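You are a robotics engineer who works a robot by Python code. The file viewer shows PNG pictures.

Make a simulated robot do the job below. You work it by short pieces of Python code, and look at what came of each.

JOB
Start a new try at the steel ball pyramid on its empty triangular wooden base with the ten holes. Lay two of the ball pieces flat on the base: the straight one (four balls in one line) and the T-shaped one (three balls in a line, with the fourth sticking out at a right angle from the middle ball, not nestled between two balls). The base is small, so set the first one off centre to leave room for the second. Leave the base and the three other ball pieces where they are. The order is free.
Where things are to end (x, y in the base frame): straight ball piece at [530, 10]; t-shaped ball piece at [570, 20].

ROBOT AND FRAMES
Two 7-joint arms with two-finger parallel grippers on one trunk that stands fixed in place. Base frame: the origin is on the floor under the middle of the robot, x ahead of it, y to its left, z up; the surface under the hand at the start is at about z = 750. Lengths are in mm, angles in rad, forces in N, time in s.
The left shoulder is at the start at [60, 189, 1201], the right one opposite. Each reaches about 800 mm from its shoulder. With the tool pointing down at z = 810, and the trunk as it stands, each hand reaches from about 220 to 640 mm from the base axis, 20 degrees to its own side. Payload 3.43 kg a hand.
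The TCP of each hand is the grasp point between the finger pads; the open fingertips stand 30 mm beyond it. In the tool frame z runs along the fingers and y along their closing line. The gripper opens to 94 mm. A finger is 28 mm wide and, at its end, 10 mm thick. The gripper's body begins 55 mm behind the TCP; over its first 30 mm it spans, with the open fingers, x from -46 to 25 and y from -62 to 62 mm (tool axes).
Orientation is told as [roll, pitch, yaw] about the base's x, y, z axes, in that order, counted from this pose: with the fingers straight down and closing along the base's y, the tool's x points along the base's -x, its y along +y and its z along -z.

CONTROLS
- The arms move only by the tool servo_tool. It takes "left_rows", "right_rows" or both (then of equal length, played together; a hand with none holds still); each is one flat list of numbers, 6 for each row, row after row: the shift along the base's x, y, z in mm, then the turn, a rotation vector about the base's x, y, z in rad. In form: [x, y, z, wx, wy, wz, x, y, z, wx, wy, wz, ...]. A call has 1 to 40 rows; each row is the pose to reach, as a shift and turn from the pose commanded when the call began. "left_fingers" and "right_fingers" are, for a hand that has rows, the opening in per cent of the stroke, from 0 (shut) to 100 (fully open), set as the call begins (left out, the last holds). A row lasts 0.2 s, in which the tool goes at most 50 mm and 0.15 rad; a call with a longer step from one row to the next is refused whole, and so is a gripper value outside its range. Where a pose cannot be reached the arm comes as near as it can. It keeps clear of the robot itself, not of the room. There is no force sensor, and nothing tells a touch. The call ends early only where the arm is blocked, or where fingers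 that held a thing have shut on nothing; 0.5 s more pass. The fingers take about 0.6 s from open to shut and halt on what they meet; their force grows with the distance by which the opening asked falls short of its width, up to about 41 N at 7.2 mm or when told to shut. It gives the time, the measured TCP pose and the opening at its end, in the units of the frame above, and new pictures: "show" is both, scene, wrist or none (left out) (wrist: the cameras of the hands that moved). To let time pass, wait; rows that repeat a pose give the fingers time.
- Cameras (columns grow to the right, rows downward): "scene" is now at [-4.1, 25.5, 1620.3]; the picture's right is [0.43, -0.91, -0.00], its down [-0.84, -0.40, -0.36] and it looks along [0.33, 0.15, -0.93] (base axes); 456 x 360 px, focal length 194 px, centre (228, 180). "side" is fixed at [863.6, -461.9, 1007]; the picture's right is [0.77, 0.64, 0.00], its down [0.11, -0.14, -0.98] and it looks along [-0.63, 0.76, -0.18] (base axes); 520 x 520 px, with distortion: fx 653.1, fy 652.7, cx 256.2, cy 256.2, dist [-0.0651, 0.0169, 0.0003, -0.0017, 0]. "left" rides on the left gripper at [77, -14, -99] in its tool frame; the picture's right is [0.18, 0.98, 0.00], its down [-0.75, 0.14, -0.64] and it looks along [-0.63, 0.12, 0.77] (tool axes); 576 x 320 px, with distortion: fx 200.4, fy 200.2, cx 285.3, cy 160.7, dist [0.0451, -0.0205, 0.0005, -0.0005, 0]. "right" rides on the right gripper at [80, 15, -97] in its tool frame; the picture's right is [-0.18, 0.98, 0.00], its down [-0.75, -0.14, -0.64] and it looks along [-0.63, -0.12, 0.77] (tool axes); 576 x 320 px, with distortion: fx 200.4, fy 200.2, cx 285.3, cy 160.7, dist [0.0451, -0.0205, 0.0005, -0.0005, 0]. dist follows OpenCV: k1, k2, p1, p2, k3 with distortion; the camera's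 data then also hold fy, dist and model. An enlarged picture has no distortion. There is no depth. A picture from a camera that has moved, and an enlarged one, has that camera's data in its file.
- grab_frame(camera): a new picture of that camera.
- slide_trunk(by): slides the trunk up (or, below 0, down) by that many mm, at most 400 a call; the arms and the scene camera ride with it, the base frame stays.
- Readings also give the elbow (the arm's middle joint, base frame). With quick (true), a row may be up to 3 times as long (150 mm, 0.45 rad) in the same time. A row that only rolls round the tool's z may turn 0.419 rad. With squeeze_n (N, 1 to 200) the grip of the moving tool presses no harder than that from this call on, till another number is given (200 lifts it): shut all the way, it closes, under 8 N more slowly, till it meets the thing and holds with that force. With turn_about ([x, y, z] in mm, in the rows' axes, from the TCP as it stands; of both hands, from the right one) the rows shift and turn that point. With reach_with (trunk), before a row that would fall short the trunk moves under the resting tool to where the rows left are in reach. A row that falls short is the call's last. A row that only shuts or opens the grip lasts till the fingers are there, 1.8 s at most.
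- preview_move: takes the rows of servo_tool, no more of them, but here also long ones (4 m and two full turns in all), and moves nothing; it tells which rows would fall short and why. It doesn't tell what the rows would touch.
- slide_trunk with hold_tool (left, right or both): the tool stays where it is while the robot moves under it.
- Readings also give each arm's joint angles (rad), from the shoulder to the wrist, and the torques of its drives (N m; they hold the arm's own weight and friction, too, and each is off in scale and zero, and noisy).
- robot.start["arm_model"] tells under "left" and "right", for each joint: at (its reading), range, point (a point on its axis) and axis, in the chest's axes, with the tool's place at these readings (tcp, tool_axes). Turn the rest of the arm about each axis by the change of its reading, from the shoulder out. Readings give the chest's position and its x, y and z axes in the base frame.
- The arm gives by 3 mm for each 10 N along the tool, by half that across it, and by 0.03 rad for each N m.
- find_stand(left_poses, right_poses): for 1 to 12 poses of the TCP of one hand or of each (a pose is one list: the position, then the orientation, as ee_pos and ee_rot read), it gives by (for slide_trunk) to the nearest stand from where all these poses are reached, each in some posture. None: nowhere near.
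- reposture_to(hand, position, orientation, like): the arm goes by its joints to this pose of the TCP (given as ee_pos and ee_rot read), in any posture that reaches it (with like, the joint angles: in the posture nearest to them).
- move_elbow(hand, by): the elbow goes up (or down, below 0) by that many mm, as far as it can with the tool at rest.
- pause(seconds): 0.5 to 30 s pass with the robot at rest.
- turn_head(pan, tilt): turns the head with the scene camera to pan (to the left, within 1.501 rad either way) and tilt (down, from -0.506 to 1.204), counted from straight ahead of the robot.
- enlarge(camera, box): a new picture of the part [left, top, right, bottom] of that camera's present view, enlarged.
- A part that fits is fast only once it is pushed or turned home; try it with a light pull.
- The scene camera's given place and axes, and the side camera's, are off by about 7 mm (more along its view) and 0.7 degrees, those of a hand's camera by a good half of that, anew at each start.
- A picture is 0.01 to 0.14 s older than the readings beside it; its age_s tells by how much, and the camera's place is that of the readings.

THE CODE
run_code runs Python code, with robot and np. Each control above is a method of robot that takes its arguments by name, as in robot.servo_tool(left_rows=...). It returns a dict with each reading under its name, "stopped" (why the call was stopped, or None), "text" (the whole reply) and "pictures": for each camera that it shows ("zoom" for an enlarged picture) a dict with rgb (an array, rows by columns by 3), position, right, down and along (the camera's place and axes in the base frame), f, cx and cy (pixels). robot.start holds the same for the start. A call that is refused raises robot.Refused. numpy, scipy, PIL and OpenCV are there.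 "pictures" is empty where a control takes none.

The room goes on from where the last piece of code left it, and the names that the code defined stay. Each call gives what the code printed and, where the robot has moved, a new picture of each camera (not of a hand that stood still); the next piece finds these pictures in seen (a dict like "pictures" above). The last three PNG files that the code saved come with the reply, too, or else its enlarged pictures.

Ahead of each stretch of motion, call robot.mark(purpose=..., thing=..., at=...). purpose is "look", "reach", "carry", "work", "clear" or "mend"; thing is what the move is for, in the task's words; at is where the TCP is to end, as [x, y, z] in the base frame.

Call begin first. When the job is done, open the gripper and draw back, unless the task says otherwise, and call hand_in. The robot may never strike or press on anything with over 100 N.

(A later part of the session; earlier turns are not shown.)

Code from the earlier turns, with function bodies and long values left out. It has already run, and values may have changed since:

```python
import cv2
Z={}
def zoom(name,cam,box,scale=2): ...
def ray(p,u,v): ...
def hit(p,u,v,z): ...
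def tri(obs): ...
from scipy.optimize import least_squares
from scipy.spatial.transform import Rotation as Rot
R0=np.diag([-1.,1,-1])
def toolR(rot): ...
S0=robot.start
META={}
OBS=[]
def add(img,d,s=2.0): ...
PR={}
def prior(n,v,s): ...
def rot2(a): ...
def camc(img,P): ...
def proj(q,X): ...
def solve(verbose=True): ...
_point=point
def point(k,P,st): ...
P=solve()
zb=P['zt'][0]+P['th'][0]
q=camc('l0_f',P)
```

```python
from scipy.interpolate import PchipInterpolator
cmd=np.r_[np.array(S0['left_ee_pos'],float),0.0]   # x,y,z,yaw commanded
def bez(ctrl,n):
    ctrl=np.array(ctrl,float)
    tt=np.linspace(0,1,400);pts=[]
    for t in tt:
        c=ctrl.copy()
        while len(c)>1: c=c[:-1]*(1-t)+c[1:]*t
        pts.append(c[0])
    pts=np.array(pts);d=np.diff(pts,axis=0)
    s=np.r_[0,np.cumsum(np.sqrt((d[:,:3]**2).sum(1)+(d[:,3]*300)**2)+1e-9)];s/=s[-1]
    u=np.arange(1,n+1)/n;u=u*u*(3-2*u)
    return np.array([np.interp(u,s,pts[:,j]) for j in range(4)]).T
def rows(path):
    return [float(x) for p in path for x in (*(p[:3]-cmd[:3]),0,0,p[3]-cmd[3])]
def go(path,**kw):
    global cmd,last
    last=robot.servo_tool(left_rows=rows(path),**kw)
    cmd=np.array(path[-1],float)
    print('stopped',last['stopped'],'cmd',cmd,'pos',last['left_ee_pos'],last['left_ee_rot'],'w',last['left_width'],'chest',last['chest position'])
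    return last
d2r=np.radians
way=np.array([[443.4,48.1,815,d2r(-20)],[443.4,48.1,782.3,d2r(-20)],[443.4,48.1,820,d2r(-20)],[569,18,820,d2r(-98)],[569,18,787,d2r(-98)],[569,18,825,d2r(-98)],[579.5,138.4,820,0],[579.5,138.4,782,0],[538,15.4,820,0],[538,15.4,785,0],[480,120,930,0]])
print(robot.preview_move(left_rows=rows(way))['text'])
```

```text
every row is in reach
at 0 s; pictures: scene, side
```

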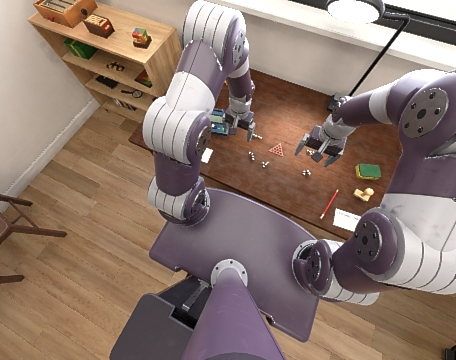

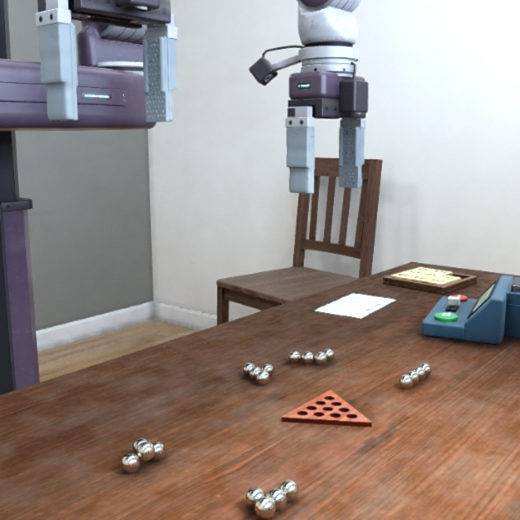

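```python
robot.mark(purpose='reach',thing='T-shaped ball piece',at=[443.4,48.1,782.5])
g=np.array([443.4,48.1,812,d2r(-20)])
go(bez([cmd,g+[0,0,90,0],g],9),left_fingers=52)
def zm(name,cam,box):
    zoom(name,cam,box);META[name]=(cam,last)
zm('l1_T','left',[195,45,357,135])
zm('sd1','side',[212,305,302,395])
zm('l1_B','left',[225,160,387,250])
def overlay(name,keys):
    im=cv2.imread(name+'.png');q=camc(name,P)
    for k in keys:
        X=k if isinstance(k,np.ndarray) else point(k,P,META[name][1])
        u=proj(q,X);print(name,k,u)
        cv2.drawMarker(im,(int(round(u[0])),int(round(u[1]))),(0,255,0),cv2.MARKER_CROSS,10,1)
    cv2.imwrite(name+'.png',im)
FK=[('F','left',a,b) for a in (1,-1) for b in (1,-1)]
HK=['h00','h01','h02','h03','h10','h11','h12','h20','h21','h30']
overlay('l1_T',FK+['T0','T1','T2','T3']);overlay('sd1',FK+['T0','T1','T2','T3']);overlay('l1_B',HK)
```

```text
stopped None cmd [443.4   48.1  812.    -0.35] pos [441.4, 47.8, 812.5] [-0.003, 0.003, -0.349] w 48.9 chest [2.6, -0.5, 1202.1]
l1_T (320, 576, 3) 717.8 320.4 410.5
sd1 (520, 520, 3) 3752.7 254.8 -280.8
l1_B (320, 576, 3) 717.8 214.9 2.5
l1_T ('F', 'left', 1, 1) [894.75 493.85]
l1_T ('F', 'left', 1, -1) [396.23 402.29]
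l1_T ('F', 'left', -1, 1) [821.7  708.73]
l1_T ('F', 'left', -1, -1) [375.44 635.6 ]
l1_T T0 [587.63 384.99]
l1_T T1 [568.26 495.23]
l1_T T2 [550.12 594.63]
l1_T T3 [691.04 501.58]
sd1 ('F', 'left', 1, 1) [691.93 416.78]
sd1 ('F', 'left', 1, -1) [218.94 504.34]
sd1 ('F', 'left', -1, 1) [849.66 496.86]
sd1 ('F', 'left', -1, -1) [366.02 590.54]
sd1 T0 [430.5  744.52]
sd1 T1 [508.13 791.38]
sd1 T2 [587.81 840.14]
sd1 T3 [635.16 754.8 ]
l1_B h00 [190.  212.7]
l1_B h01 [276.58 203.47]
l1_B h02 [364.33 194.12]
l1_B h03 [453.29 184.64]
l1_B h10 [251.64 257.81]
l1_B h11 [336.04 249.16]
l1_B h12 [421.54 240.39]
l1_B h20 [309.73 300.32]
l1_B h21 [392.04 292.19]
l1_B h30 [364.56 340.45]
at 3 s; pictures: scene, left, side, l1_T.png, sd1.png, l1_B.png
```

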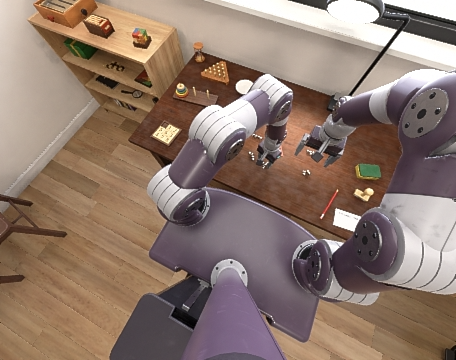

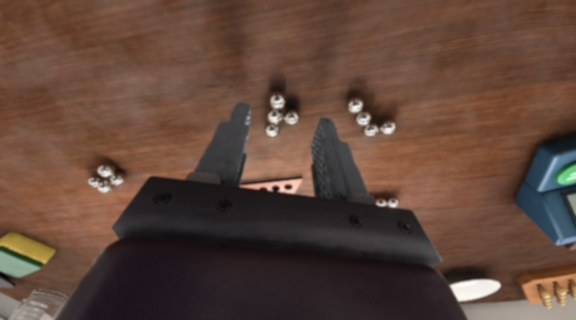

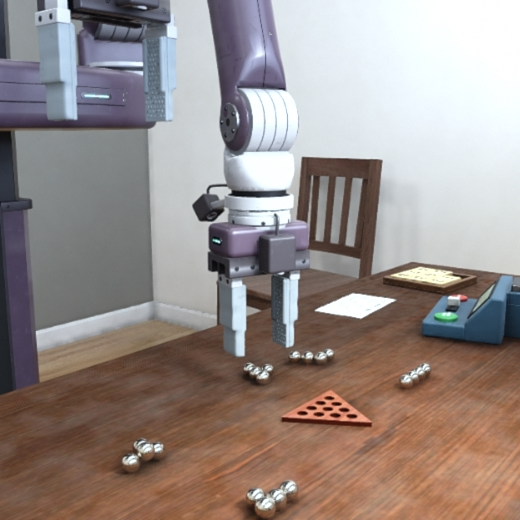

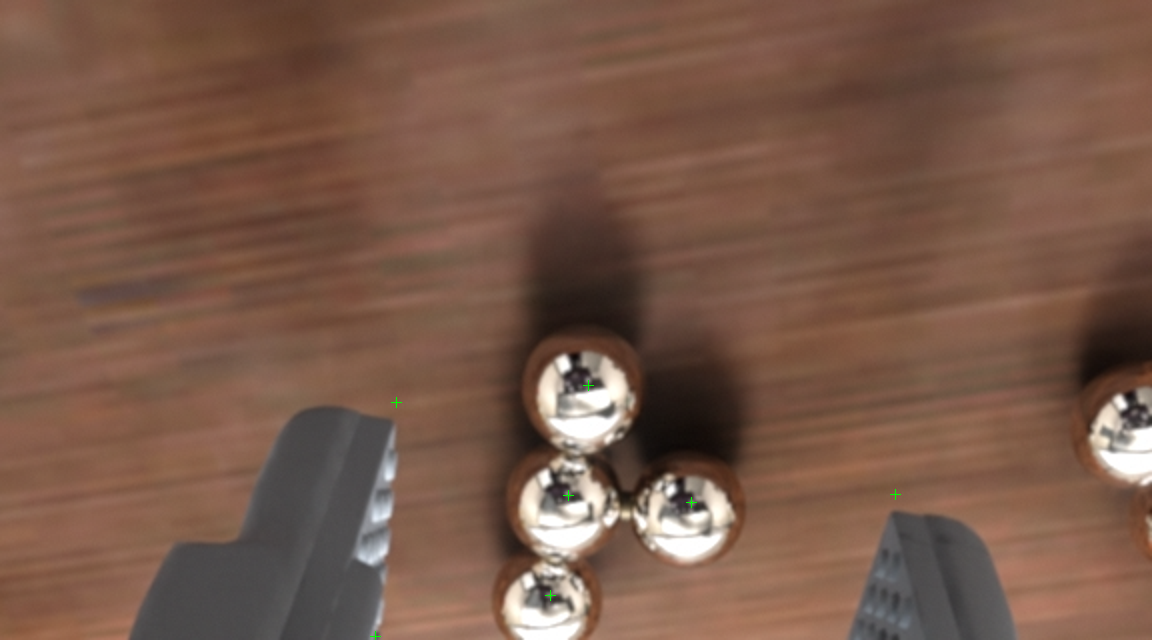

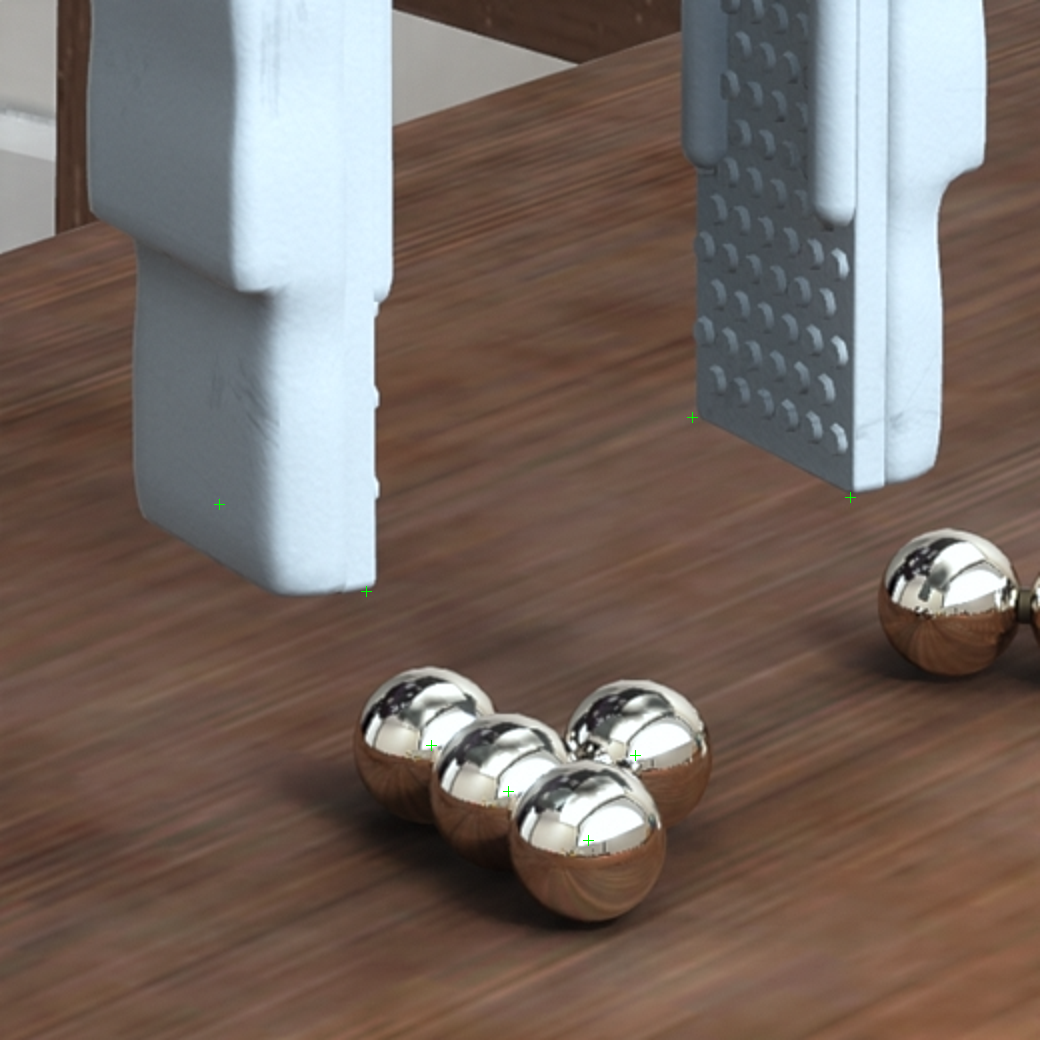

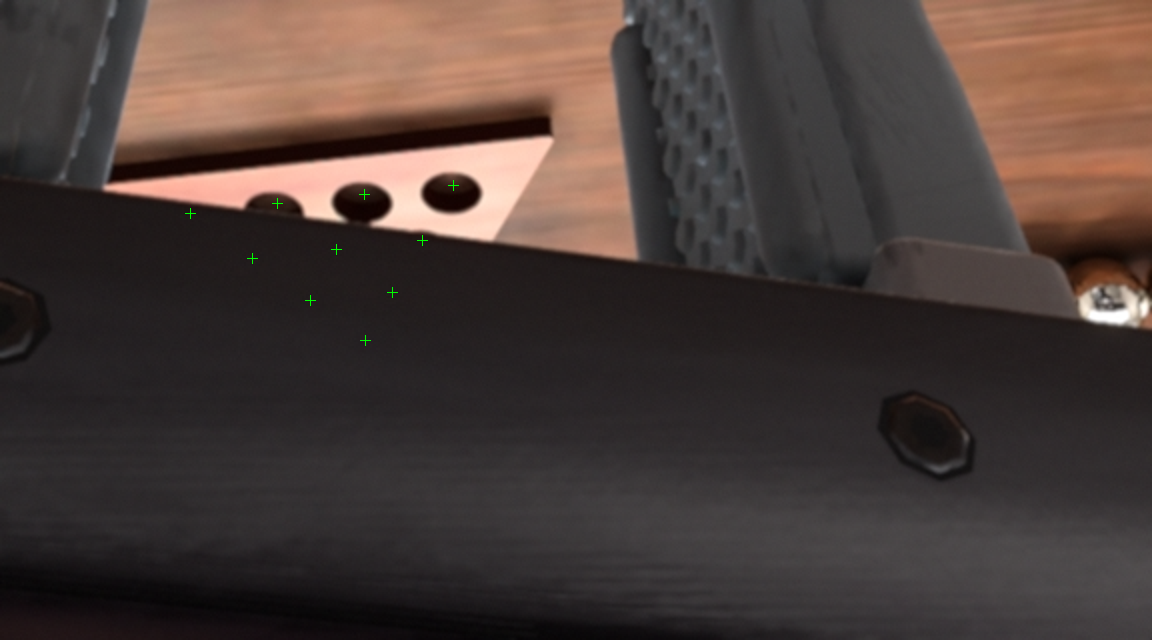

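```python
r=robot.grab_frame(camera='left');print(r['text'],r.keys())
def camtool(p,st):
    R=toolR(st['left_ee_rot']);return R.T@(p['position']-np.array(st['left_ee_pos'])),R.T@np.c_[p['right'],p['down'],p['along']]
with np.printoptions(precision=4):
    for p,st in [(S0['pictures']['left'],S0),(Z['l1_T'],last),(seen['left'],last),(r['pictures']['left'],last)]:
        print(p['position'],*camtool(p,st))
print(last['text'])
```

```text
taken dict_keys(['stopped', 'text', 'taken', 'pictures'])
[ 351.4  177.4 1069.7] [ 77.4991 -16.     -99.0226] [[ 0.1835 -0.7537 -0.6311]
 [ 0.983   0.14    0.1187]
 [-0.0011 -0.6422  0.7666]]
[364.6  59.  913.4] [  76.3024  -16.0395 -100.6239] [[ 0.1855 -0.753  -0.6312]
 [ 0.9826  0.1416  0.1199]
 [-0.001  -0.6425  0.7664]]
[364.6  59.  913.4] [  76.3024  -16.0395 -100.6239] [[ 0.1855 -0.753  -0.6312]
 [ 0.9826  0.1416  0.1199]
 [-0.001  -0.6425  0.7664]]
[364.6  59.  913.4] [  76.3024  -16.0395 -100.6239] [[ 0.1855 -0.753  -0.6312]
 [ 0.9826  0.1416  0.1199]
 [-0.001  -0.6425  0.7664]]
t: 2.9
left_ee_pos: [441.4, 47.8, 812.5]
left_ee_rot: [-0.003, 0.003, -0.349]
left_width: 48.9
left_joint angles: [-0.354, 0.986, 0.504, 1.351, 0.007, 0.3, -0.002]
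left_joint torques: [-0.18, -16.31, -7.89, -1.53, 0.04, 0.16, -0.17]
left_elbow: [336.1, 88.1, 1266.1]
right_ee_pos: [400.4, -99.1, 1047.8]
right_ee_rot: [0.0, 0.0, 0.0]
right_width: 93.9
right_joint angles: [-0.257, 0.237, 0.464, 1.822, 0.0, 0.618, 0.257]
right_joint torques: [0.84, -8.2, -9.08, -4.4, 0.0, 0.04, -0.12]
right_elbow: [222.0, -147.1, 1455.6]
left joints allow a turn about the tool's z of: [2.967, -2.967]
trunk travel left (down, up): [-773.0, 217.0]
chest position: [2.6, -0.5, 1202.1]
chest axes: [[1.0, 0.0, -0.0018], [0.0, 1.0, 0.0002], [0.0018, -0.0002, 1.0]]
head pan, tilt: [0.44, 1.201]
at 3 s; pictures: none, as the robot has not moved
```

```python
ST={}
def newstate(n,st,hand='left',c=None):
    pos=np.array(st[hand+'_ee_pos'],float);rot=np.array(st[hand+'_ee_rot'],float)
    if c is not None: pos=(pos+c[:3])/2
    prior(n,np.r_[pos,rot],[.7]*3+[.0012]*3);ST[(id(st),hand)]=n
newstate('s0',S0);newstate('s0r',S0,'right');S1=last;newstate('s1',S1,'left',cmd)
def hpose(P,st,hand):
    x=P[ST[(id(st),hand)]];return x[:3],toolR(x[3:])
MOUNT={}
for h in ('left','right'):
    p=S0['pictures'][h];R=toolR(S0[h+'_ee_rot'])
    MOUNT[h]=(R.T@(p['position']-np.array(S0[h+'_ee_pos'])),R.T@np.c_[p['right'],p['down'],p['along']])
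def camc(img,P):
    p=Z[img];cam,st=META[img];d=P[cam]
    if cam in MOUNT:
        t,R=hpose(P,st,cam);pos=t+R@MOUNT[cam][0];M=R@MOUNT[cam][1]
    else: pos=p['position'];M=np.c_[p['right'],p['down'],p['along']]
    q=dict(p);q['position']=pos+M@d[:3];M=M@Rot.from_rotvec(d[3:]).as_matrix()
    q['right'],q['down'],q['along']=M.T
    return q
_point2=point
def point(k,P,st):
    if isinstance(k,tuple) and k[0]=='F':
        _,h,sx,sy=k;f=P['fing'];t,R=hpose(P,st,h)
        return t+R@np.array([sx*f[0],sy*(st[h+'_width']/2+f[1]),f[2]])
    if isinstance(k,tuple) and k[0]=='H':   # held point, tool frame
        t,R=hpose(P,st,'left');return t+R@P[k[1]]
    return _point2(k,P,st)
add('l1_T',{'T0':(583,389),'T1':(563,502),'T2':(546,603),'T3':(687,509),('F','left',1,-1):(394,420),('F','left',1,1):(892,511)},2.5)
add('l1_B',dict(h03=(451.5,192.5),h02=(362,202)),1.5)
add('sd1',{('F','left',1,1):(698,414),('F','left',-1,1):(853,492),('F','left',-1,-1):(375,586),'T2':(587.5,842),'L0':(951,602)},2.5)
P=solve()
```

```text
scene [-4.5293  1.4289 -5.0865 -0.0012 -0.0022 -0.007 ] +- [3.9256 3.8319 3.0543 0.0039 0.0041 0.0027]
side [-0.3727  3.7534 -0.9134 -0.0023  0.0009  0.0057] +- [1.8055 1.3241 1.8555 0.0017 0.0025 0.001 ]
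left [ 3.5266  2.3653 -2.9425 -0.0037 -0.0005 -0.0084] +- [0.4617 0.4304 0.6038 0.002  0.0028 0.0022]
right [ 1.6987  5.7923 -1.7125 -0.0042  0.0009  0.0048] +- [0.5284 0.6656 1.1184 0.0029 0.0024 0.0028]
zt [749.9932] +- [0.671]
rb [7.0509] +- [0.0499]
th [4.6224] +- [0.1681]
pitch [14.9591] +- [0.0545]
bp [14.5] +- [2.]
B [551.5363  15.389    0.0062] +- [0.6477 0.6037 0.0036]
T [446.    35.    -0.35] +- [50. 50.  1.]
I [590.   130.     1.57] +- [50. 50.  1.]
fing [13.7708  0.9705 30.0665] +- [0.1369 0.1377 0.2974]
L0 [445.3852 107.1133] +- [0.5305 0.5687]
L1 [458.4461 114.6374] +- [0.5758 0.5981]
L2 [471.1426 122.1783] +- [0.5897 0.6105]
L3 [471.2369 137.2009] +- [0.5962 0.625 ]
T0 [431.2502  44.4979] +- [0.5237 0.5309]
I0 [579.42   116.7537] +- [0.6673 0.6939]
T1 [444.7903  39.5709] +- [0.5317 0.5346]
I1 [579.5866 131.0868] +- [0.6679 0.7066]
T2 [458.2766  34.6067] +- [0.5392 0.5345]
I2 [579.7347 145.4622] +- [0.6704 0.7212]
T3 [447.9422  54.3017] +- [0.5268 0.5351]
I3 [579.9051 159.7906] +- [0.6746 0.7376]
s0 [428.9767 193.2139 970.3577  -0.0002   0.0009   0.0001] +- [0.5393 0.5684 0.4721 0.0011 0.0011 0.0011]
s0r [ 401.3038  -98.0936 1048.0664    0.0002   -0.001    -0.0001] +- [0.595  0.5913 0.5289 0.0012 0.0012 0.0012]
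s1 [442.3769  47.8083 812.7164  -0.0029   0.0029  -0.3488] +- [0.4951 0.4854 0.5401 0.0012 0.0012 0.0011]
rms 0.32757231782491747
at 3 s; pictures: none, as the robot has not moved
```

```python
g=np.array([444.2,48.1,781.3,d2r(-20)])
go(bez([cmd,g],4))
zm('sd2a','side',[212,320,302,410])
go([cmd],left_fingers=0,squeeze_n=20)
S2=last;newstate('s2',S2,'left',cmd)
zm('l2_T','left',[205,80,367,170])
zm('sd2','side',[212,320,302,410])
overlay('l2_T',FK+['T0','T1','T2','T3']);overlay('sd2',FK+['T0','T1','T2','T3'])
```

```text
stopped None cmd [444.2   48.1  781.3   -0.35] pos [443.6, 48.4, 781.0] [-0.003, 0.003, -0.349] w 48.9 chest [2.6, -0.4, 1202.1]
sd2a (520, 520, 3) 3749.3 254.8 -366.9
stopped None cmd [444.2   48.1  781.3   -0.35] pos [444.0, 47.9, 781.3] [0.002, 0.004, -0.347] w 27.7 chest [2.6, -0.5, 1202.1]
l2_T (320, 576, 3) 716.1 285.4 286.7
sd2 (520, 520, 3) 3749.3 254.8 -366.9
Traceback (most recent call last):
  File "code12", line 9, in <module>
    overlay('l2_T',FK+['T0','T1','T2','T3']);overlay('sd2',FK+['T0','T1','T2','T3'])
    ~~~~~~~^^^^^^^^^^^^^^^^^^^^^^^^^^^^^^^^^
  File "code9", line 11, in overlay
    im=cv2.imread(name+'.png');q=camc(name,P)
                                 ~~~~^^^^^^^^
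  File "code11", line 17, in camc
    t,R=hpose(P,st,cam);pos=t+R@MOUNT[cam][0];M=R@MOUNT[cam][1]
        ~~~~~^^^^^^^^^^
  File "code11", line 9, in hpose
    x=P[ST[(id(st),hand)]];return x[:3],toolR(x[3:])
      ~^^^^^^^^^^^^^^^^^^^
KeyError: 's2'
at 5 s; pictures: scene, left, side, sd2a.png, l2_T.png, sd2.png
```

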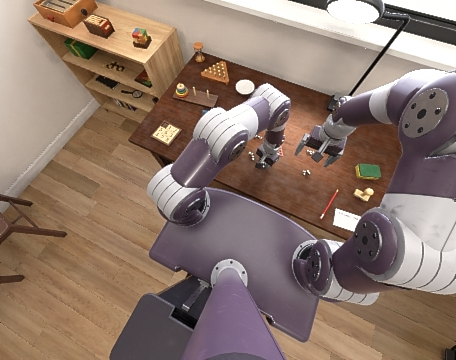

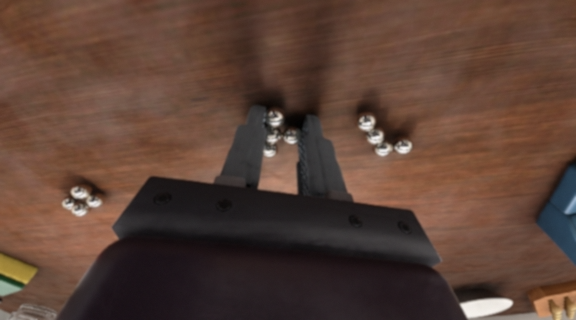

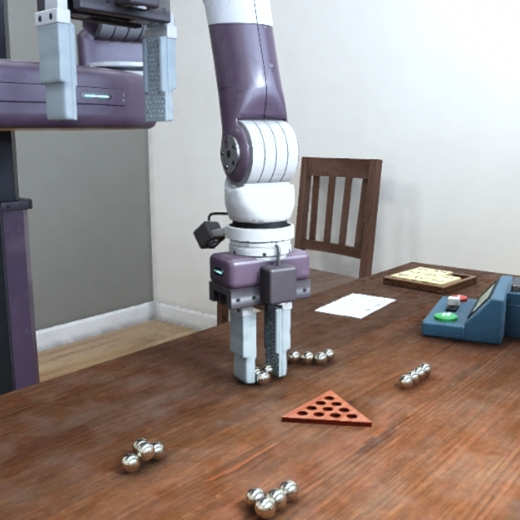

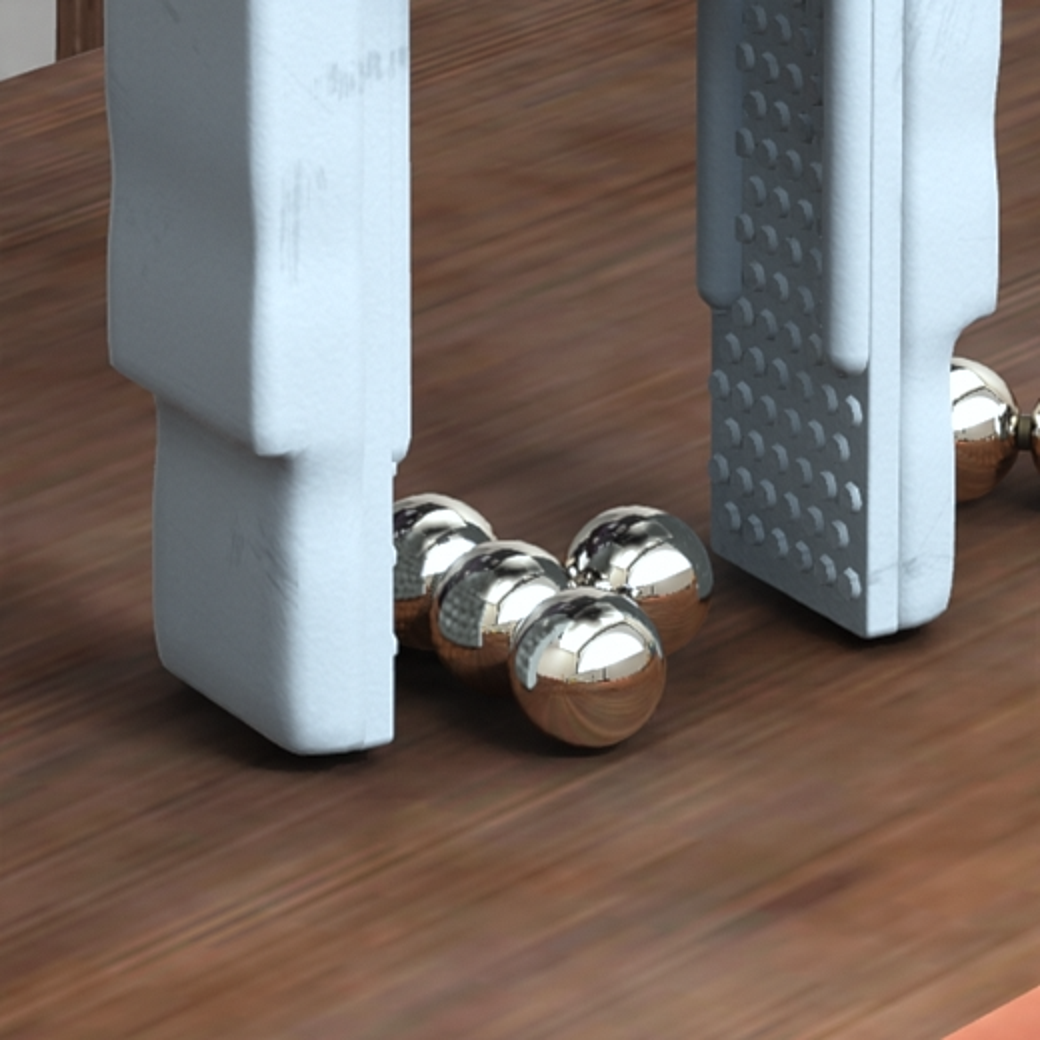

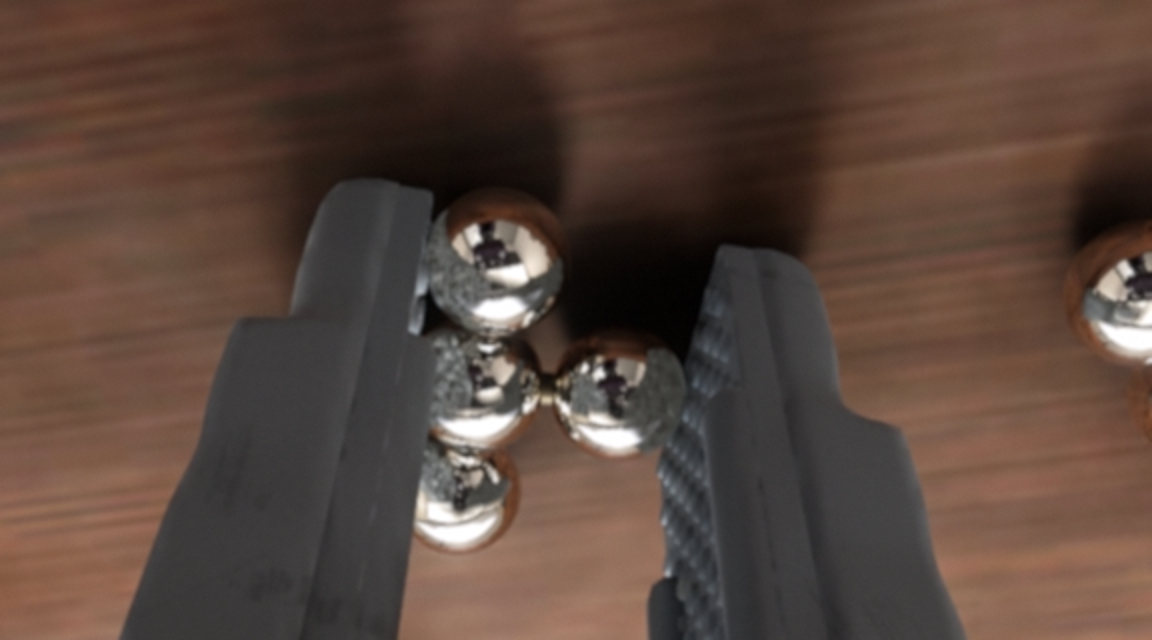

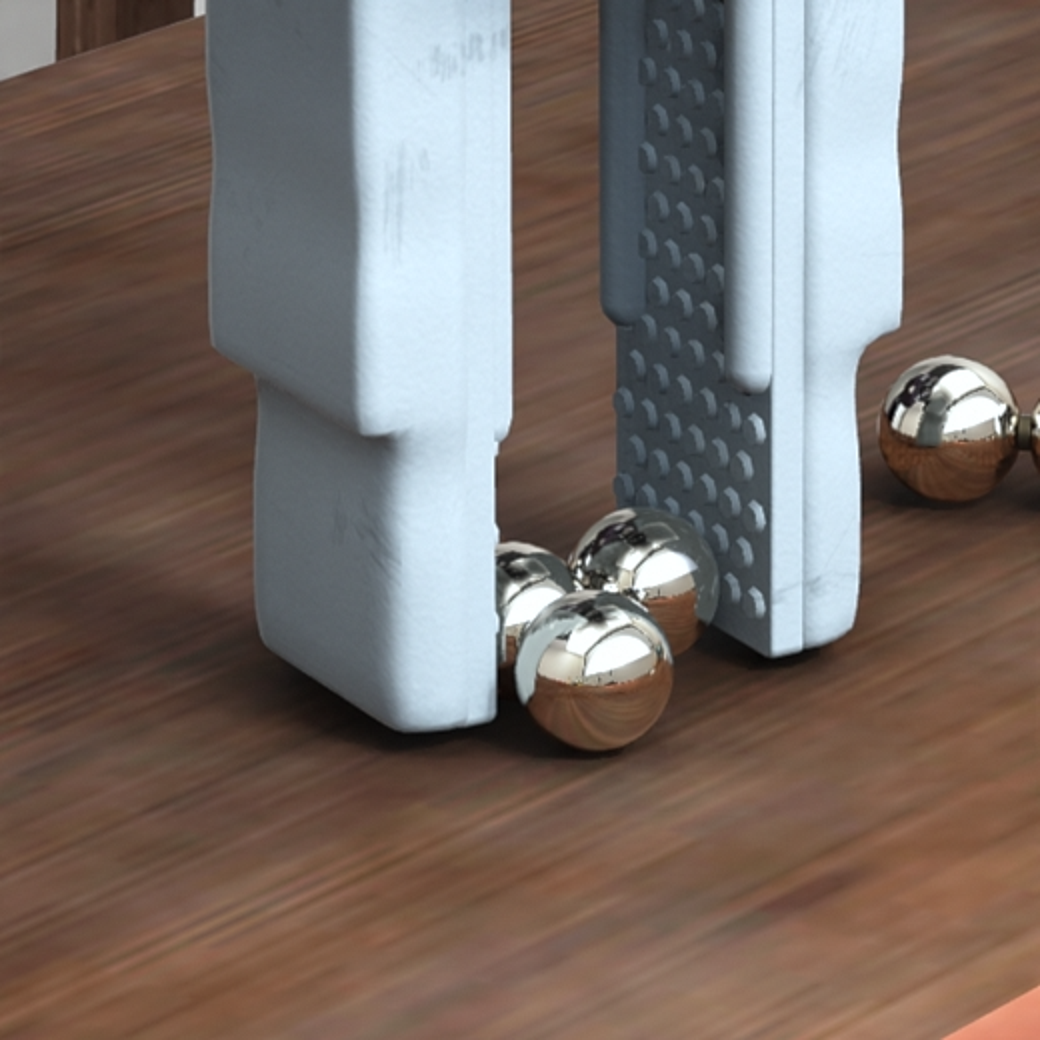

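```python
add('l2_T',{('F','left',1,-1):(433,192),('F','left',1,1):(718,245)},2.5)
add('sd2',{('F','left',-1,1):(772,658),('F','left',-1,-1):(496,720)},2.5)
P=solve(False)
print(P['s2'],P['zt'],P['B'])
t,R=hpose(P,S2,'left');q=camc('l2_T',P)
held={}
for k,(u,v) in dict(T0=(495,261),T1=(479,386),T2=(465,495),T3=(621,394)).items():
    X=hit(q,u/2,v/2,P['zt'][0]+7.05);held[k]=R.T@(X-t);print(k,X,held[k])
q2=camc('sd2',P)
print(tri([(q,465/2,495/2),(q2,594/2,671/2)]),tri([(q,621/2,394/2),(q2,641/2,583/2)]))
yaw=d2r(-98);Rg=toolR([0,0,yaw])
tgt=point('h30',P,S0)+[-0.6,0,7.05]
tp=tgt-Rg@held['T3'];print('TCP',tp)
for k in held:
    X=tp+Rg@held[k];print(k,X,min(np.linalg.norm((X-point(h,P,S0))[:2]) for h in HK))
```

```text
[443.9   48.07 781.75   0.     0.    -0.35] [749.75] [551.75  15.38   0.01]
T0 [431.51  44.47 756.8 ] [10.33 -7.65 24.98]
T1 [445.49  40.07 756.8 ] [-4.32 -7.03 24.92]
T2 [459.28  35.73 756.8 ] [-18.76  -6.42  24.87]
T3 [448.77  54.69 756.8 ] [-2.43  7.84 24.96]
(array([459.08,  35.37, 756.5 ]), [np.float64(0.4729529561253295), np.float64(0.47295295612535176)]) (array([448.68,  54.6 , 756.76]), [np.float64(0.13706152523527115), np.float64(0.1370615252353993)])
TCP [569.65  19.05 786.38]
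T0 [563.52  30.35 761.4 ] 7.485955166868736
T1 [562.09  15.76 761.45] 7.638504698925018
T2 [560.68   1.37 761.51] 7.77495509920395
T3 [577.08  15.55 761.42] 0.6000000000000227
at 5 s; pictures: none, as the robot has not moved
```

```python
robot.mark(purpose='carry',thing='T-shaped ball piece',at=[569.7,19.1,786.2])
g=np.array([569.9,19.2,795,d2r(-98)])
path=bez([cmd,cmd+[0,0,65,0],g+[0,0,50,0],g],16)
dd=np.diff(np.vstack([cmd,path]),axis=0);print(np.abs(dd[:,3]).max(),np.linalg.norm(dd[:,:3],axis=1).max())
go(path)
S3=last;newstate('s3',S3,'left',cmd);P['s3']=PR['s3'][0]
zm('l3','left',[190,85,352,175])
zm('sd3','side',[278,345,378,445])
overlay('l3',FK+HK);overlay('sd3',FK+HK)
```

```text
0.1340513835466819 12.776741978287262
stopped None cmd [569.9   19.2  795.    -1.71] pos [569.1, 18.9, 794.6] [0.0, 0.0, -1.714] w 27.6 chest [3.1, -0.6, 1202.1]
l3 (320, 576, 3) 715.4 337.8 268.9
sd3 (520, 520, 3) 3347.5 -111.2 -456.2
l3 ('F', 'left', 1, 1) [824.57 210.01]
l3 ('F', 'left', 1, -1) [537.28 157.99]
l3 ('F', 'left', -1, 1) [762.72 426.32]
l3 ('F', 'left', -1, -1) [505.5  384.73]
l3 h00 [403.15 431.56]
l3 h01 [392.67 327.49]
l3 h02 [380.91 210.65]
l3 h03 [367.61  78.55]
l3 h10 [506.22 384.98]
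l3 h11 [501.57 275.24]
l3 h12 [496.33 151.64]
l3 h20 [614.86 335.88]
l3 h21 [616.71 219.99]
l3 h30 [729.54 284.05]
sd3 ('F', 'left', 1, 1) [937.95 596.16]
sd3 ('F', 'left', 1, -1) [682.05 501.34]
sd3 ('F', 'left', -1, 1) [735.94 683.98]
sd3 ('F', 'left', -1, -1) [479.55 583.11]
sd3 h00 [253.76 704.77]
sd3 h01 [349.62 650.8 ]
sd3 h02 [441.94 598.81]
sd3 h03 [530.92 548.71]
sd3 h10 [422.55 715.39]
sd3 h11 [515.61 661.01]
sd3 h12 [605.22 608.63]
sd3 h20 [592.72 726.1 ]
sd3 h21 [682.92 671.29]
sd3 h30 [764.27 736.9 ]
at 9 s; pictures: scene, left, side, l3.png, sd3.png
```

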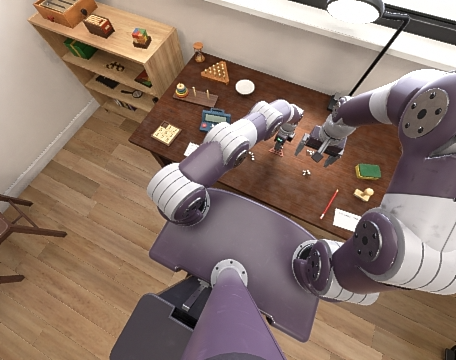

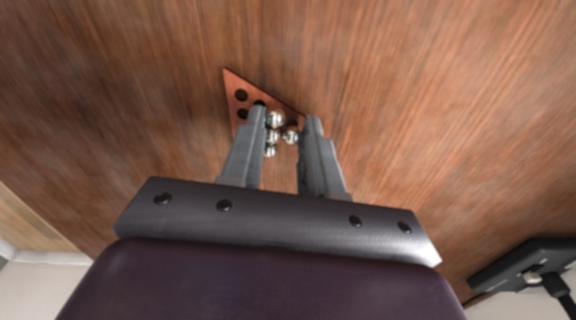

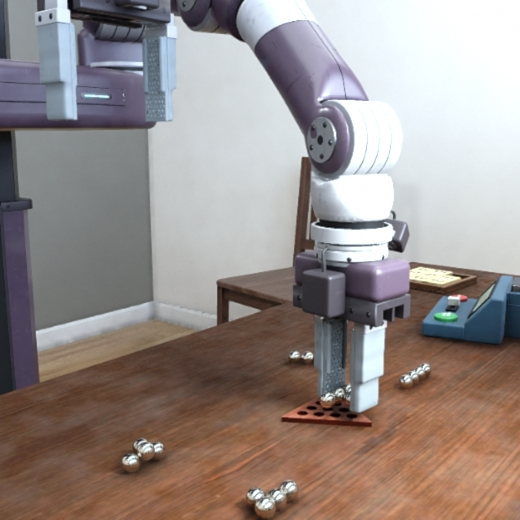

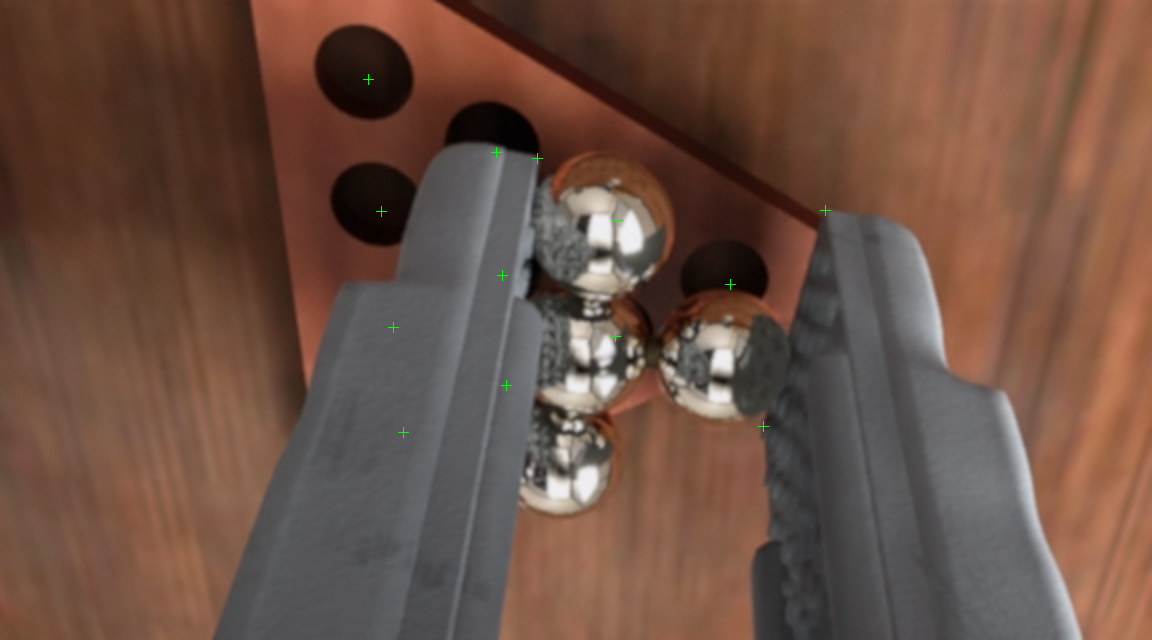

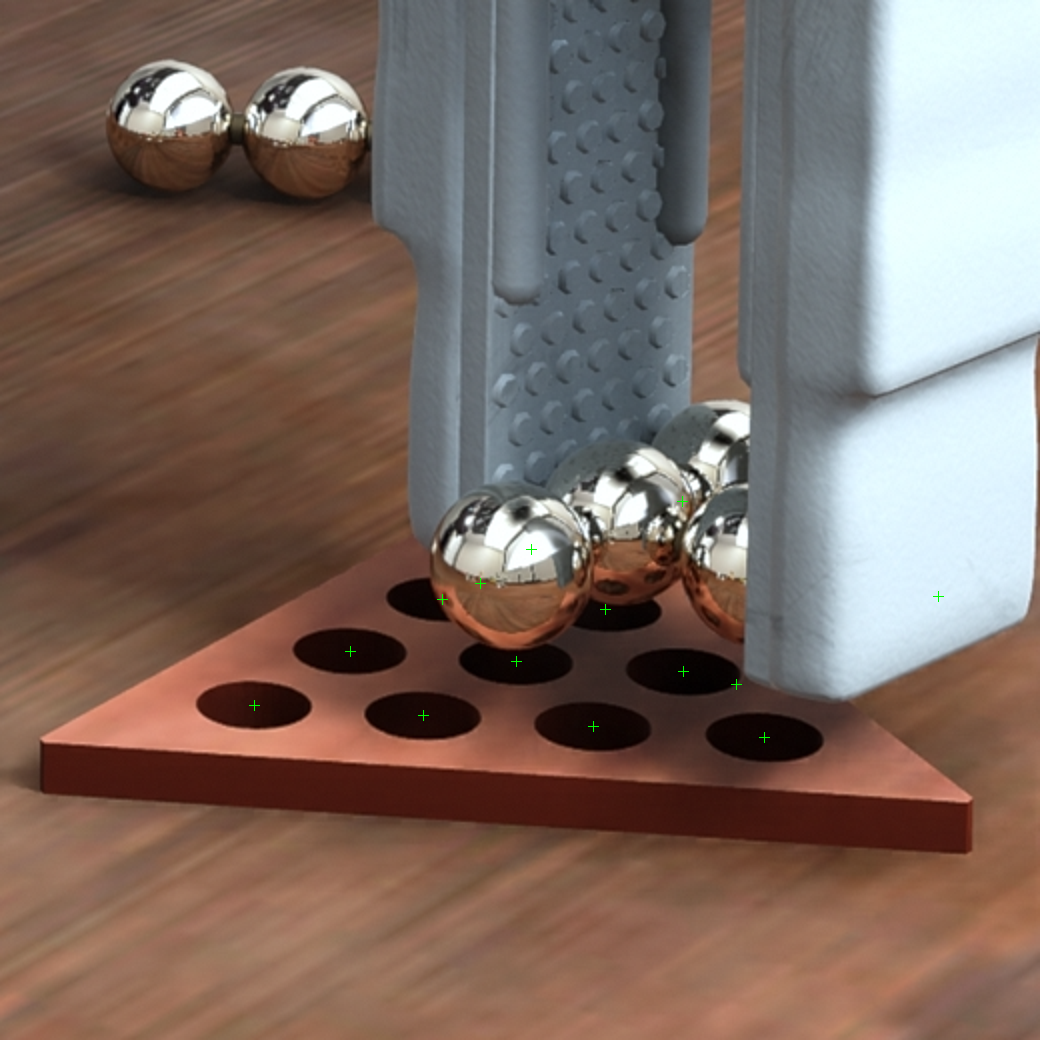

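```python
for k in held: prior('H'+k,held[k],.6)
add('l3',{'h03':(364,71.5),'h02':(376,204),'h30':(724,278),('H','HT0'):(602,224),('H','HT3'):(724,357),('H','HT2'):(568,460)},2)
add('sd3',{('F','left',-1,1):(745,678),('H','HT2'):(512,566),('H','HT1'):(623,523)},2)
P=solve(False)
print(P['s3'],P['zt'],P['B'],P['th'])
for k in held: print(k,point(('H','H'+k),P,S3))
dl=point('h30',P,S0)+[-0.5,0,7.05]-point(('H','HT3'),P,S3);print(dl)
```

```text
[569.88  18.86 795.4   -0.    -0.    -1.71] [749.65] [551.44  15.44   0.  ] [4.6]
T0 [563.92  30.21 770.39]
T1 [562.43  15.56 770.26]
T2 [560.49   0.88 770.49]
T3 [577.08  15.34 770.42]
[-0.21  0.23 -9.12]
at 9 s; pictures: none, as the robot has not moved
```

```python
g=cmd+[-0.2,0.2,-9.3,0]
go(bez([cmd,g],3))
zm('sd4a','side',[278,345,378,445])
robot.mark(purpose='clear',thing='T-shaped ball piece',at=[569.7,19.4,785.7])
go([cmd],left_fingers=42)
S4=last;newstate('s4',S4,'left',cmd);P['s4']=PR['s4'][0]
zm('l4','left',[190,85,352,175])
zm('sd4','side',[278,345,378,445])
```

```text
stopped None cmd [569.7   19.4  785.7   -1.71] pos [569.2, 18.6, 786.9] [0.0, 0.0, -1.712] w 27.6 chest [2.6, -0.6, 1202.1]
sd4a (520, 520, 3) 3347.5 -111.2 -456.2
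stopped None cmd [569.7   19.4  785.7   -1.71] pos [568.6, 18.4, 785.3] [-0.002, 0.0, -1.712] w 39.7 chest [3.1, -0.5, 1202.0]
l4 (320, 576, 3) 715.4 337.8 268.9
sd4 (520, 520, 3) 3347.5 -111.2 -456.2
at 10 s; pictures: scene, left, side, sd4a.png, l4.png, sd4.png
```

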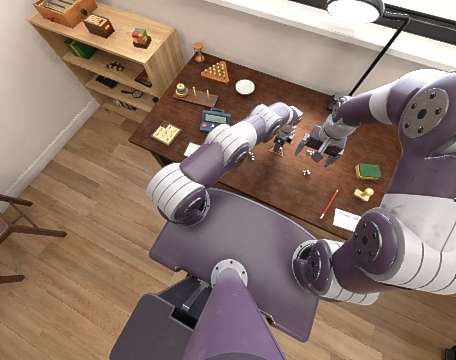

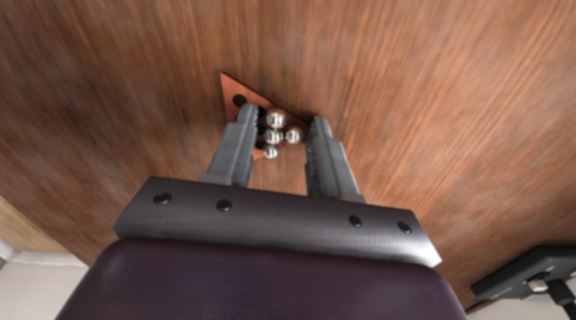

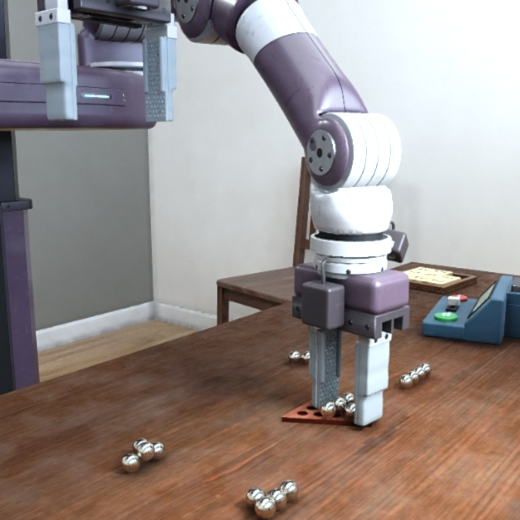

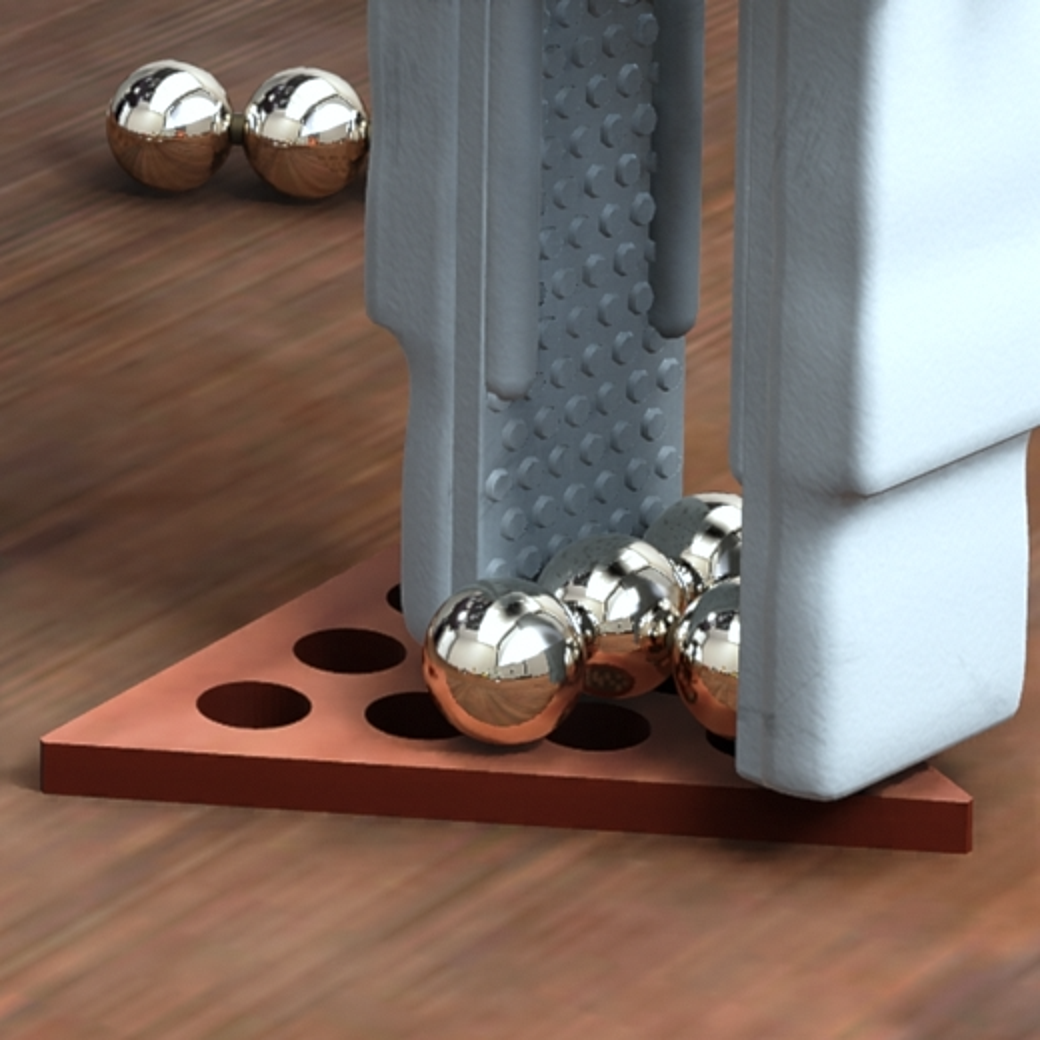

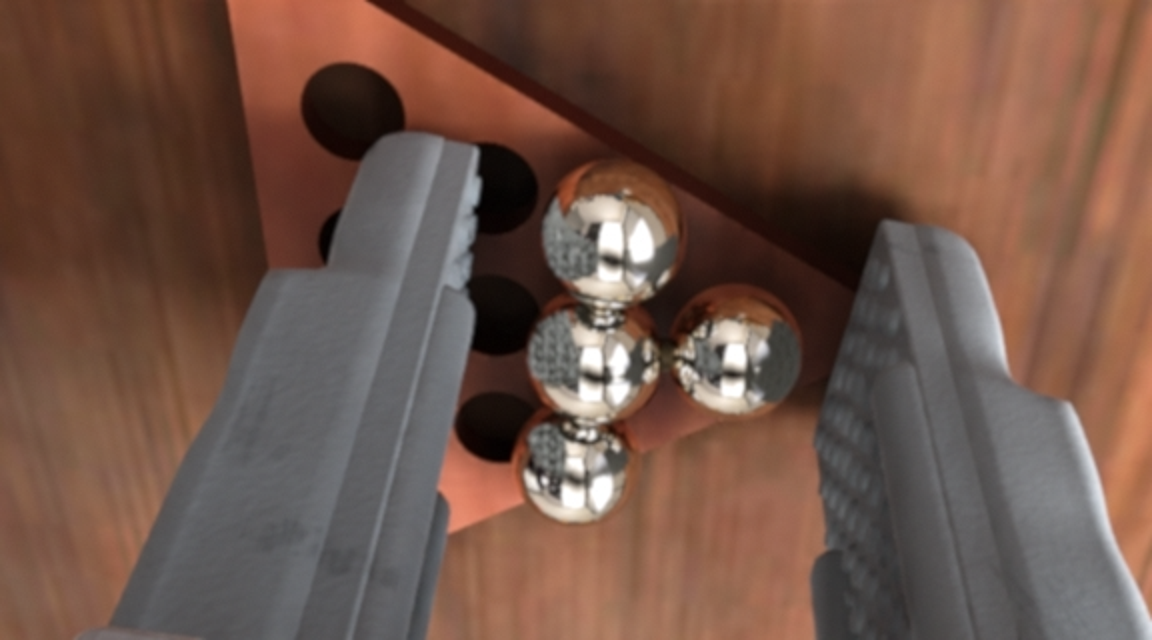

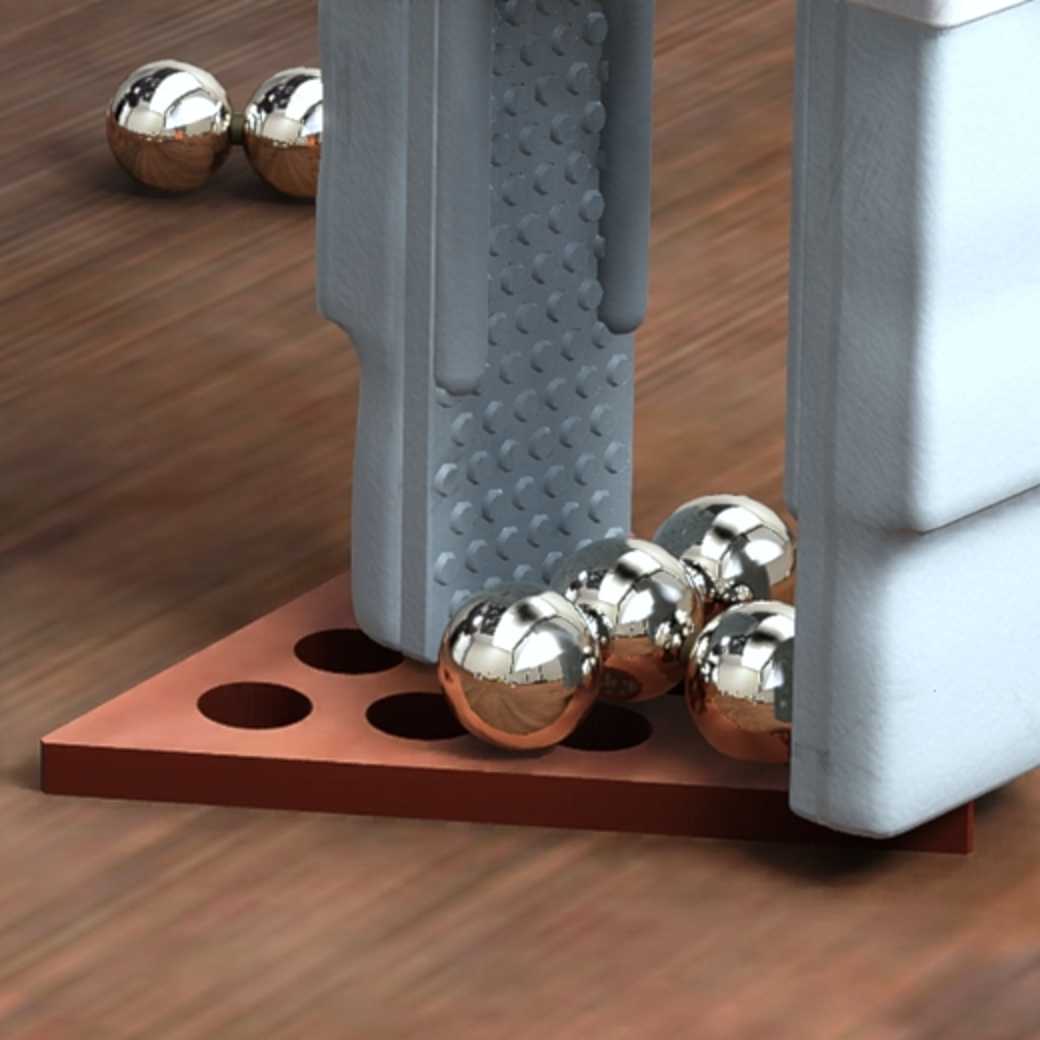

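```python
Ic=(P['I0']+P['I3'])/2;d=P['I3']-P['I0'];Iy=np.arctan2(d[1],d[0])-np.pi/2;print(Ic,Iy)
robot.mark(purpose='reach',thing='straight ball piece',at=[float(Ic[0]),float(Ic[1]),781.2])
g=np.array([Ic[0]+.3,Ic[1],803,Iy])
path=bez([cmd,cmd+[0,0,35,0],cmd+[0,0,70,0],g+[0,0,55,0],g],20)
dd=np.diff(np.vstack([cmd,path]),axis=0);print(np.abs(dd[:,3]).max(),path[:6])
go(path,left_fingers=80)
S5=last;newstate('s5',S5,'left',cmd);P['s5']=PR['s5'][0]
zm('l5','left',[195,75,375,175])
zm('sd5','side',[365,315,475,425])
zm('sd5b','side',[278,345,378,445])
IK=['I0','I1','I2','I3']
overlay('l5',FK+IK);overlay('sd5',FK+IK)
```

```text
[579.68 138.37] -0.012015115418391176
0.13439549938490591 [[569.7   19.41 789.72  -1.71]
 [569.75  19.97 800.85  -1.7 ]
 [570.    22.89 813.33  -1.66]
 [570.44  27.91 822.43  -1.59]
 [570.99  34.31 829.1   -1.5 ]
 [571.63  41.75 834.12  -1.39]]
stopped None cmd [579.98 138.37 803.    -0.01] pos [578.0, 138.2, 802.8] [0.002, 0.001, -0.016] w 75.0 chest [3.0, -0.1, 1202.1]
l5 (320, 576, 3) 644.8 288.6 274.0
sd5 (520, 520, 3) 3016.7 -504.3 -271.1
sd5b (520, 520, 3) 3347.5 -111.2 -456.2
l5 ('F', 'left', 1, 1) [911.3  288.37]
l5 ('F', 'left', 1, -1) [234.87 166.46]
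l5 ('F', 'left', -1, 1) [836.17 475.09]
l5 ('F', 'left', -1, -1) [230.09 377.52]
l5 I0 [394.67 245.11]
l5 I1 [506.87 264.33]
l5 I2 [617.13 283.09]
l5 I3 [724.8  301.56]
sd5 ('F', 'left', 1, 1) [519.03 321.  ]
sd5 ('F', 'left', 1, -1) [192.71 497.22]
sd5 ('F', 'left', -1, 1) [737.59 369.85]
sd5 ('F', 'left', -1, -1) [421.95 555.29]
sd5 I0 [382.71 625.11]
sd5 I1 [443.75 588.39]
sd5 I2 [502.88 552.68]
sd5 I3 [560.18 518.23]
at 15 s; pictures: scene, left, side, sd5b.png, l5.png, sd5.png
```

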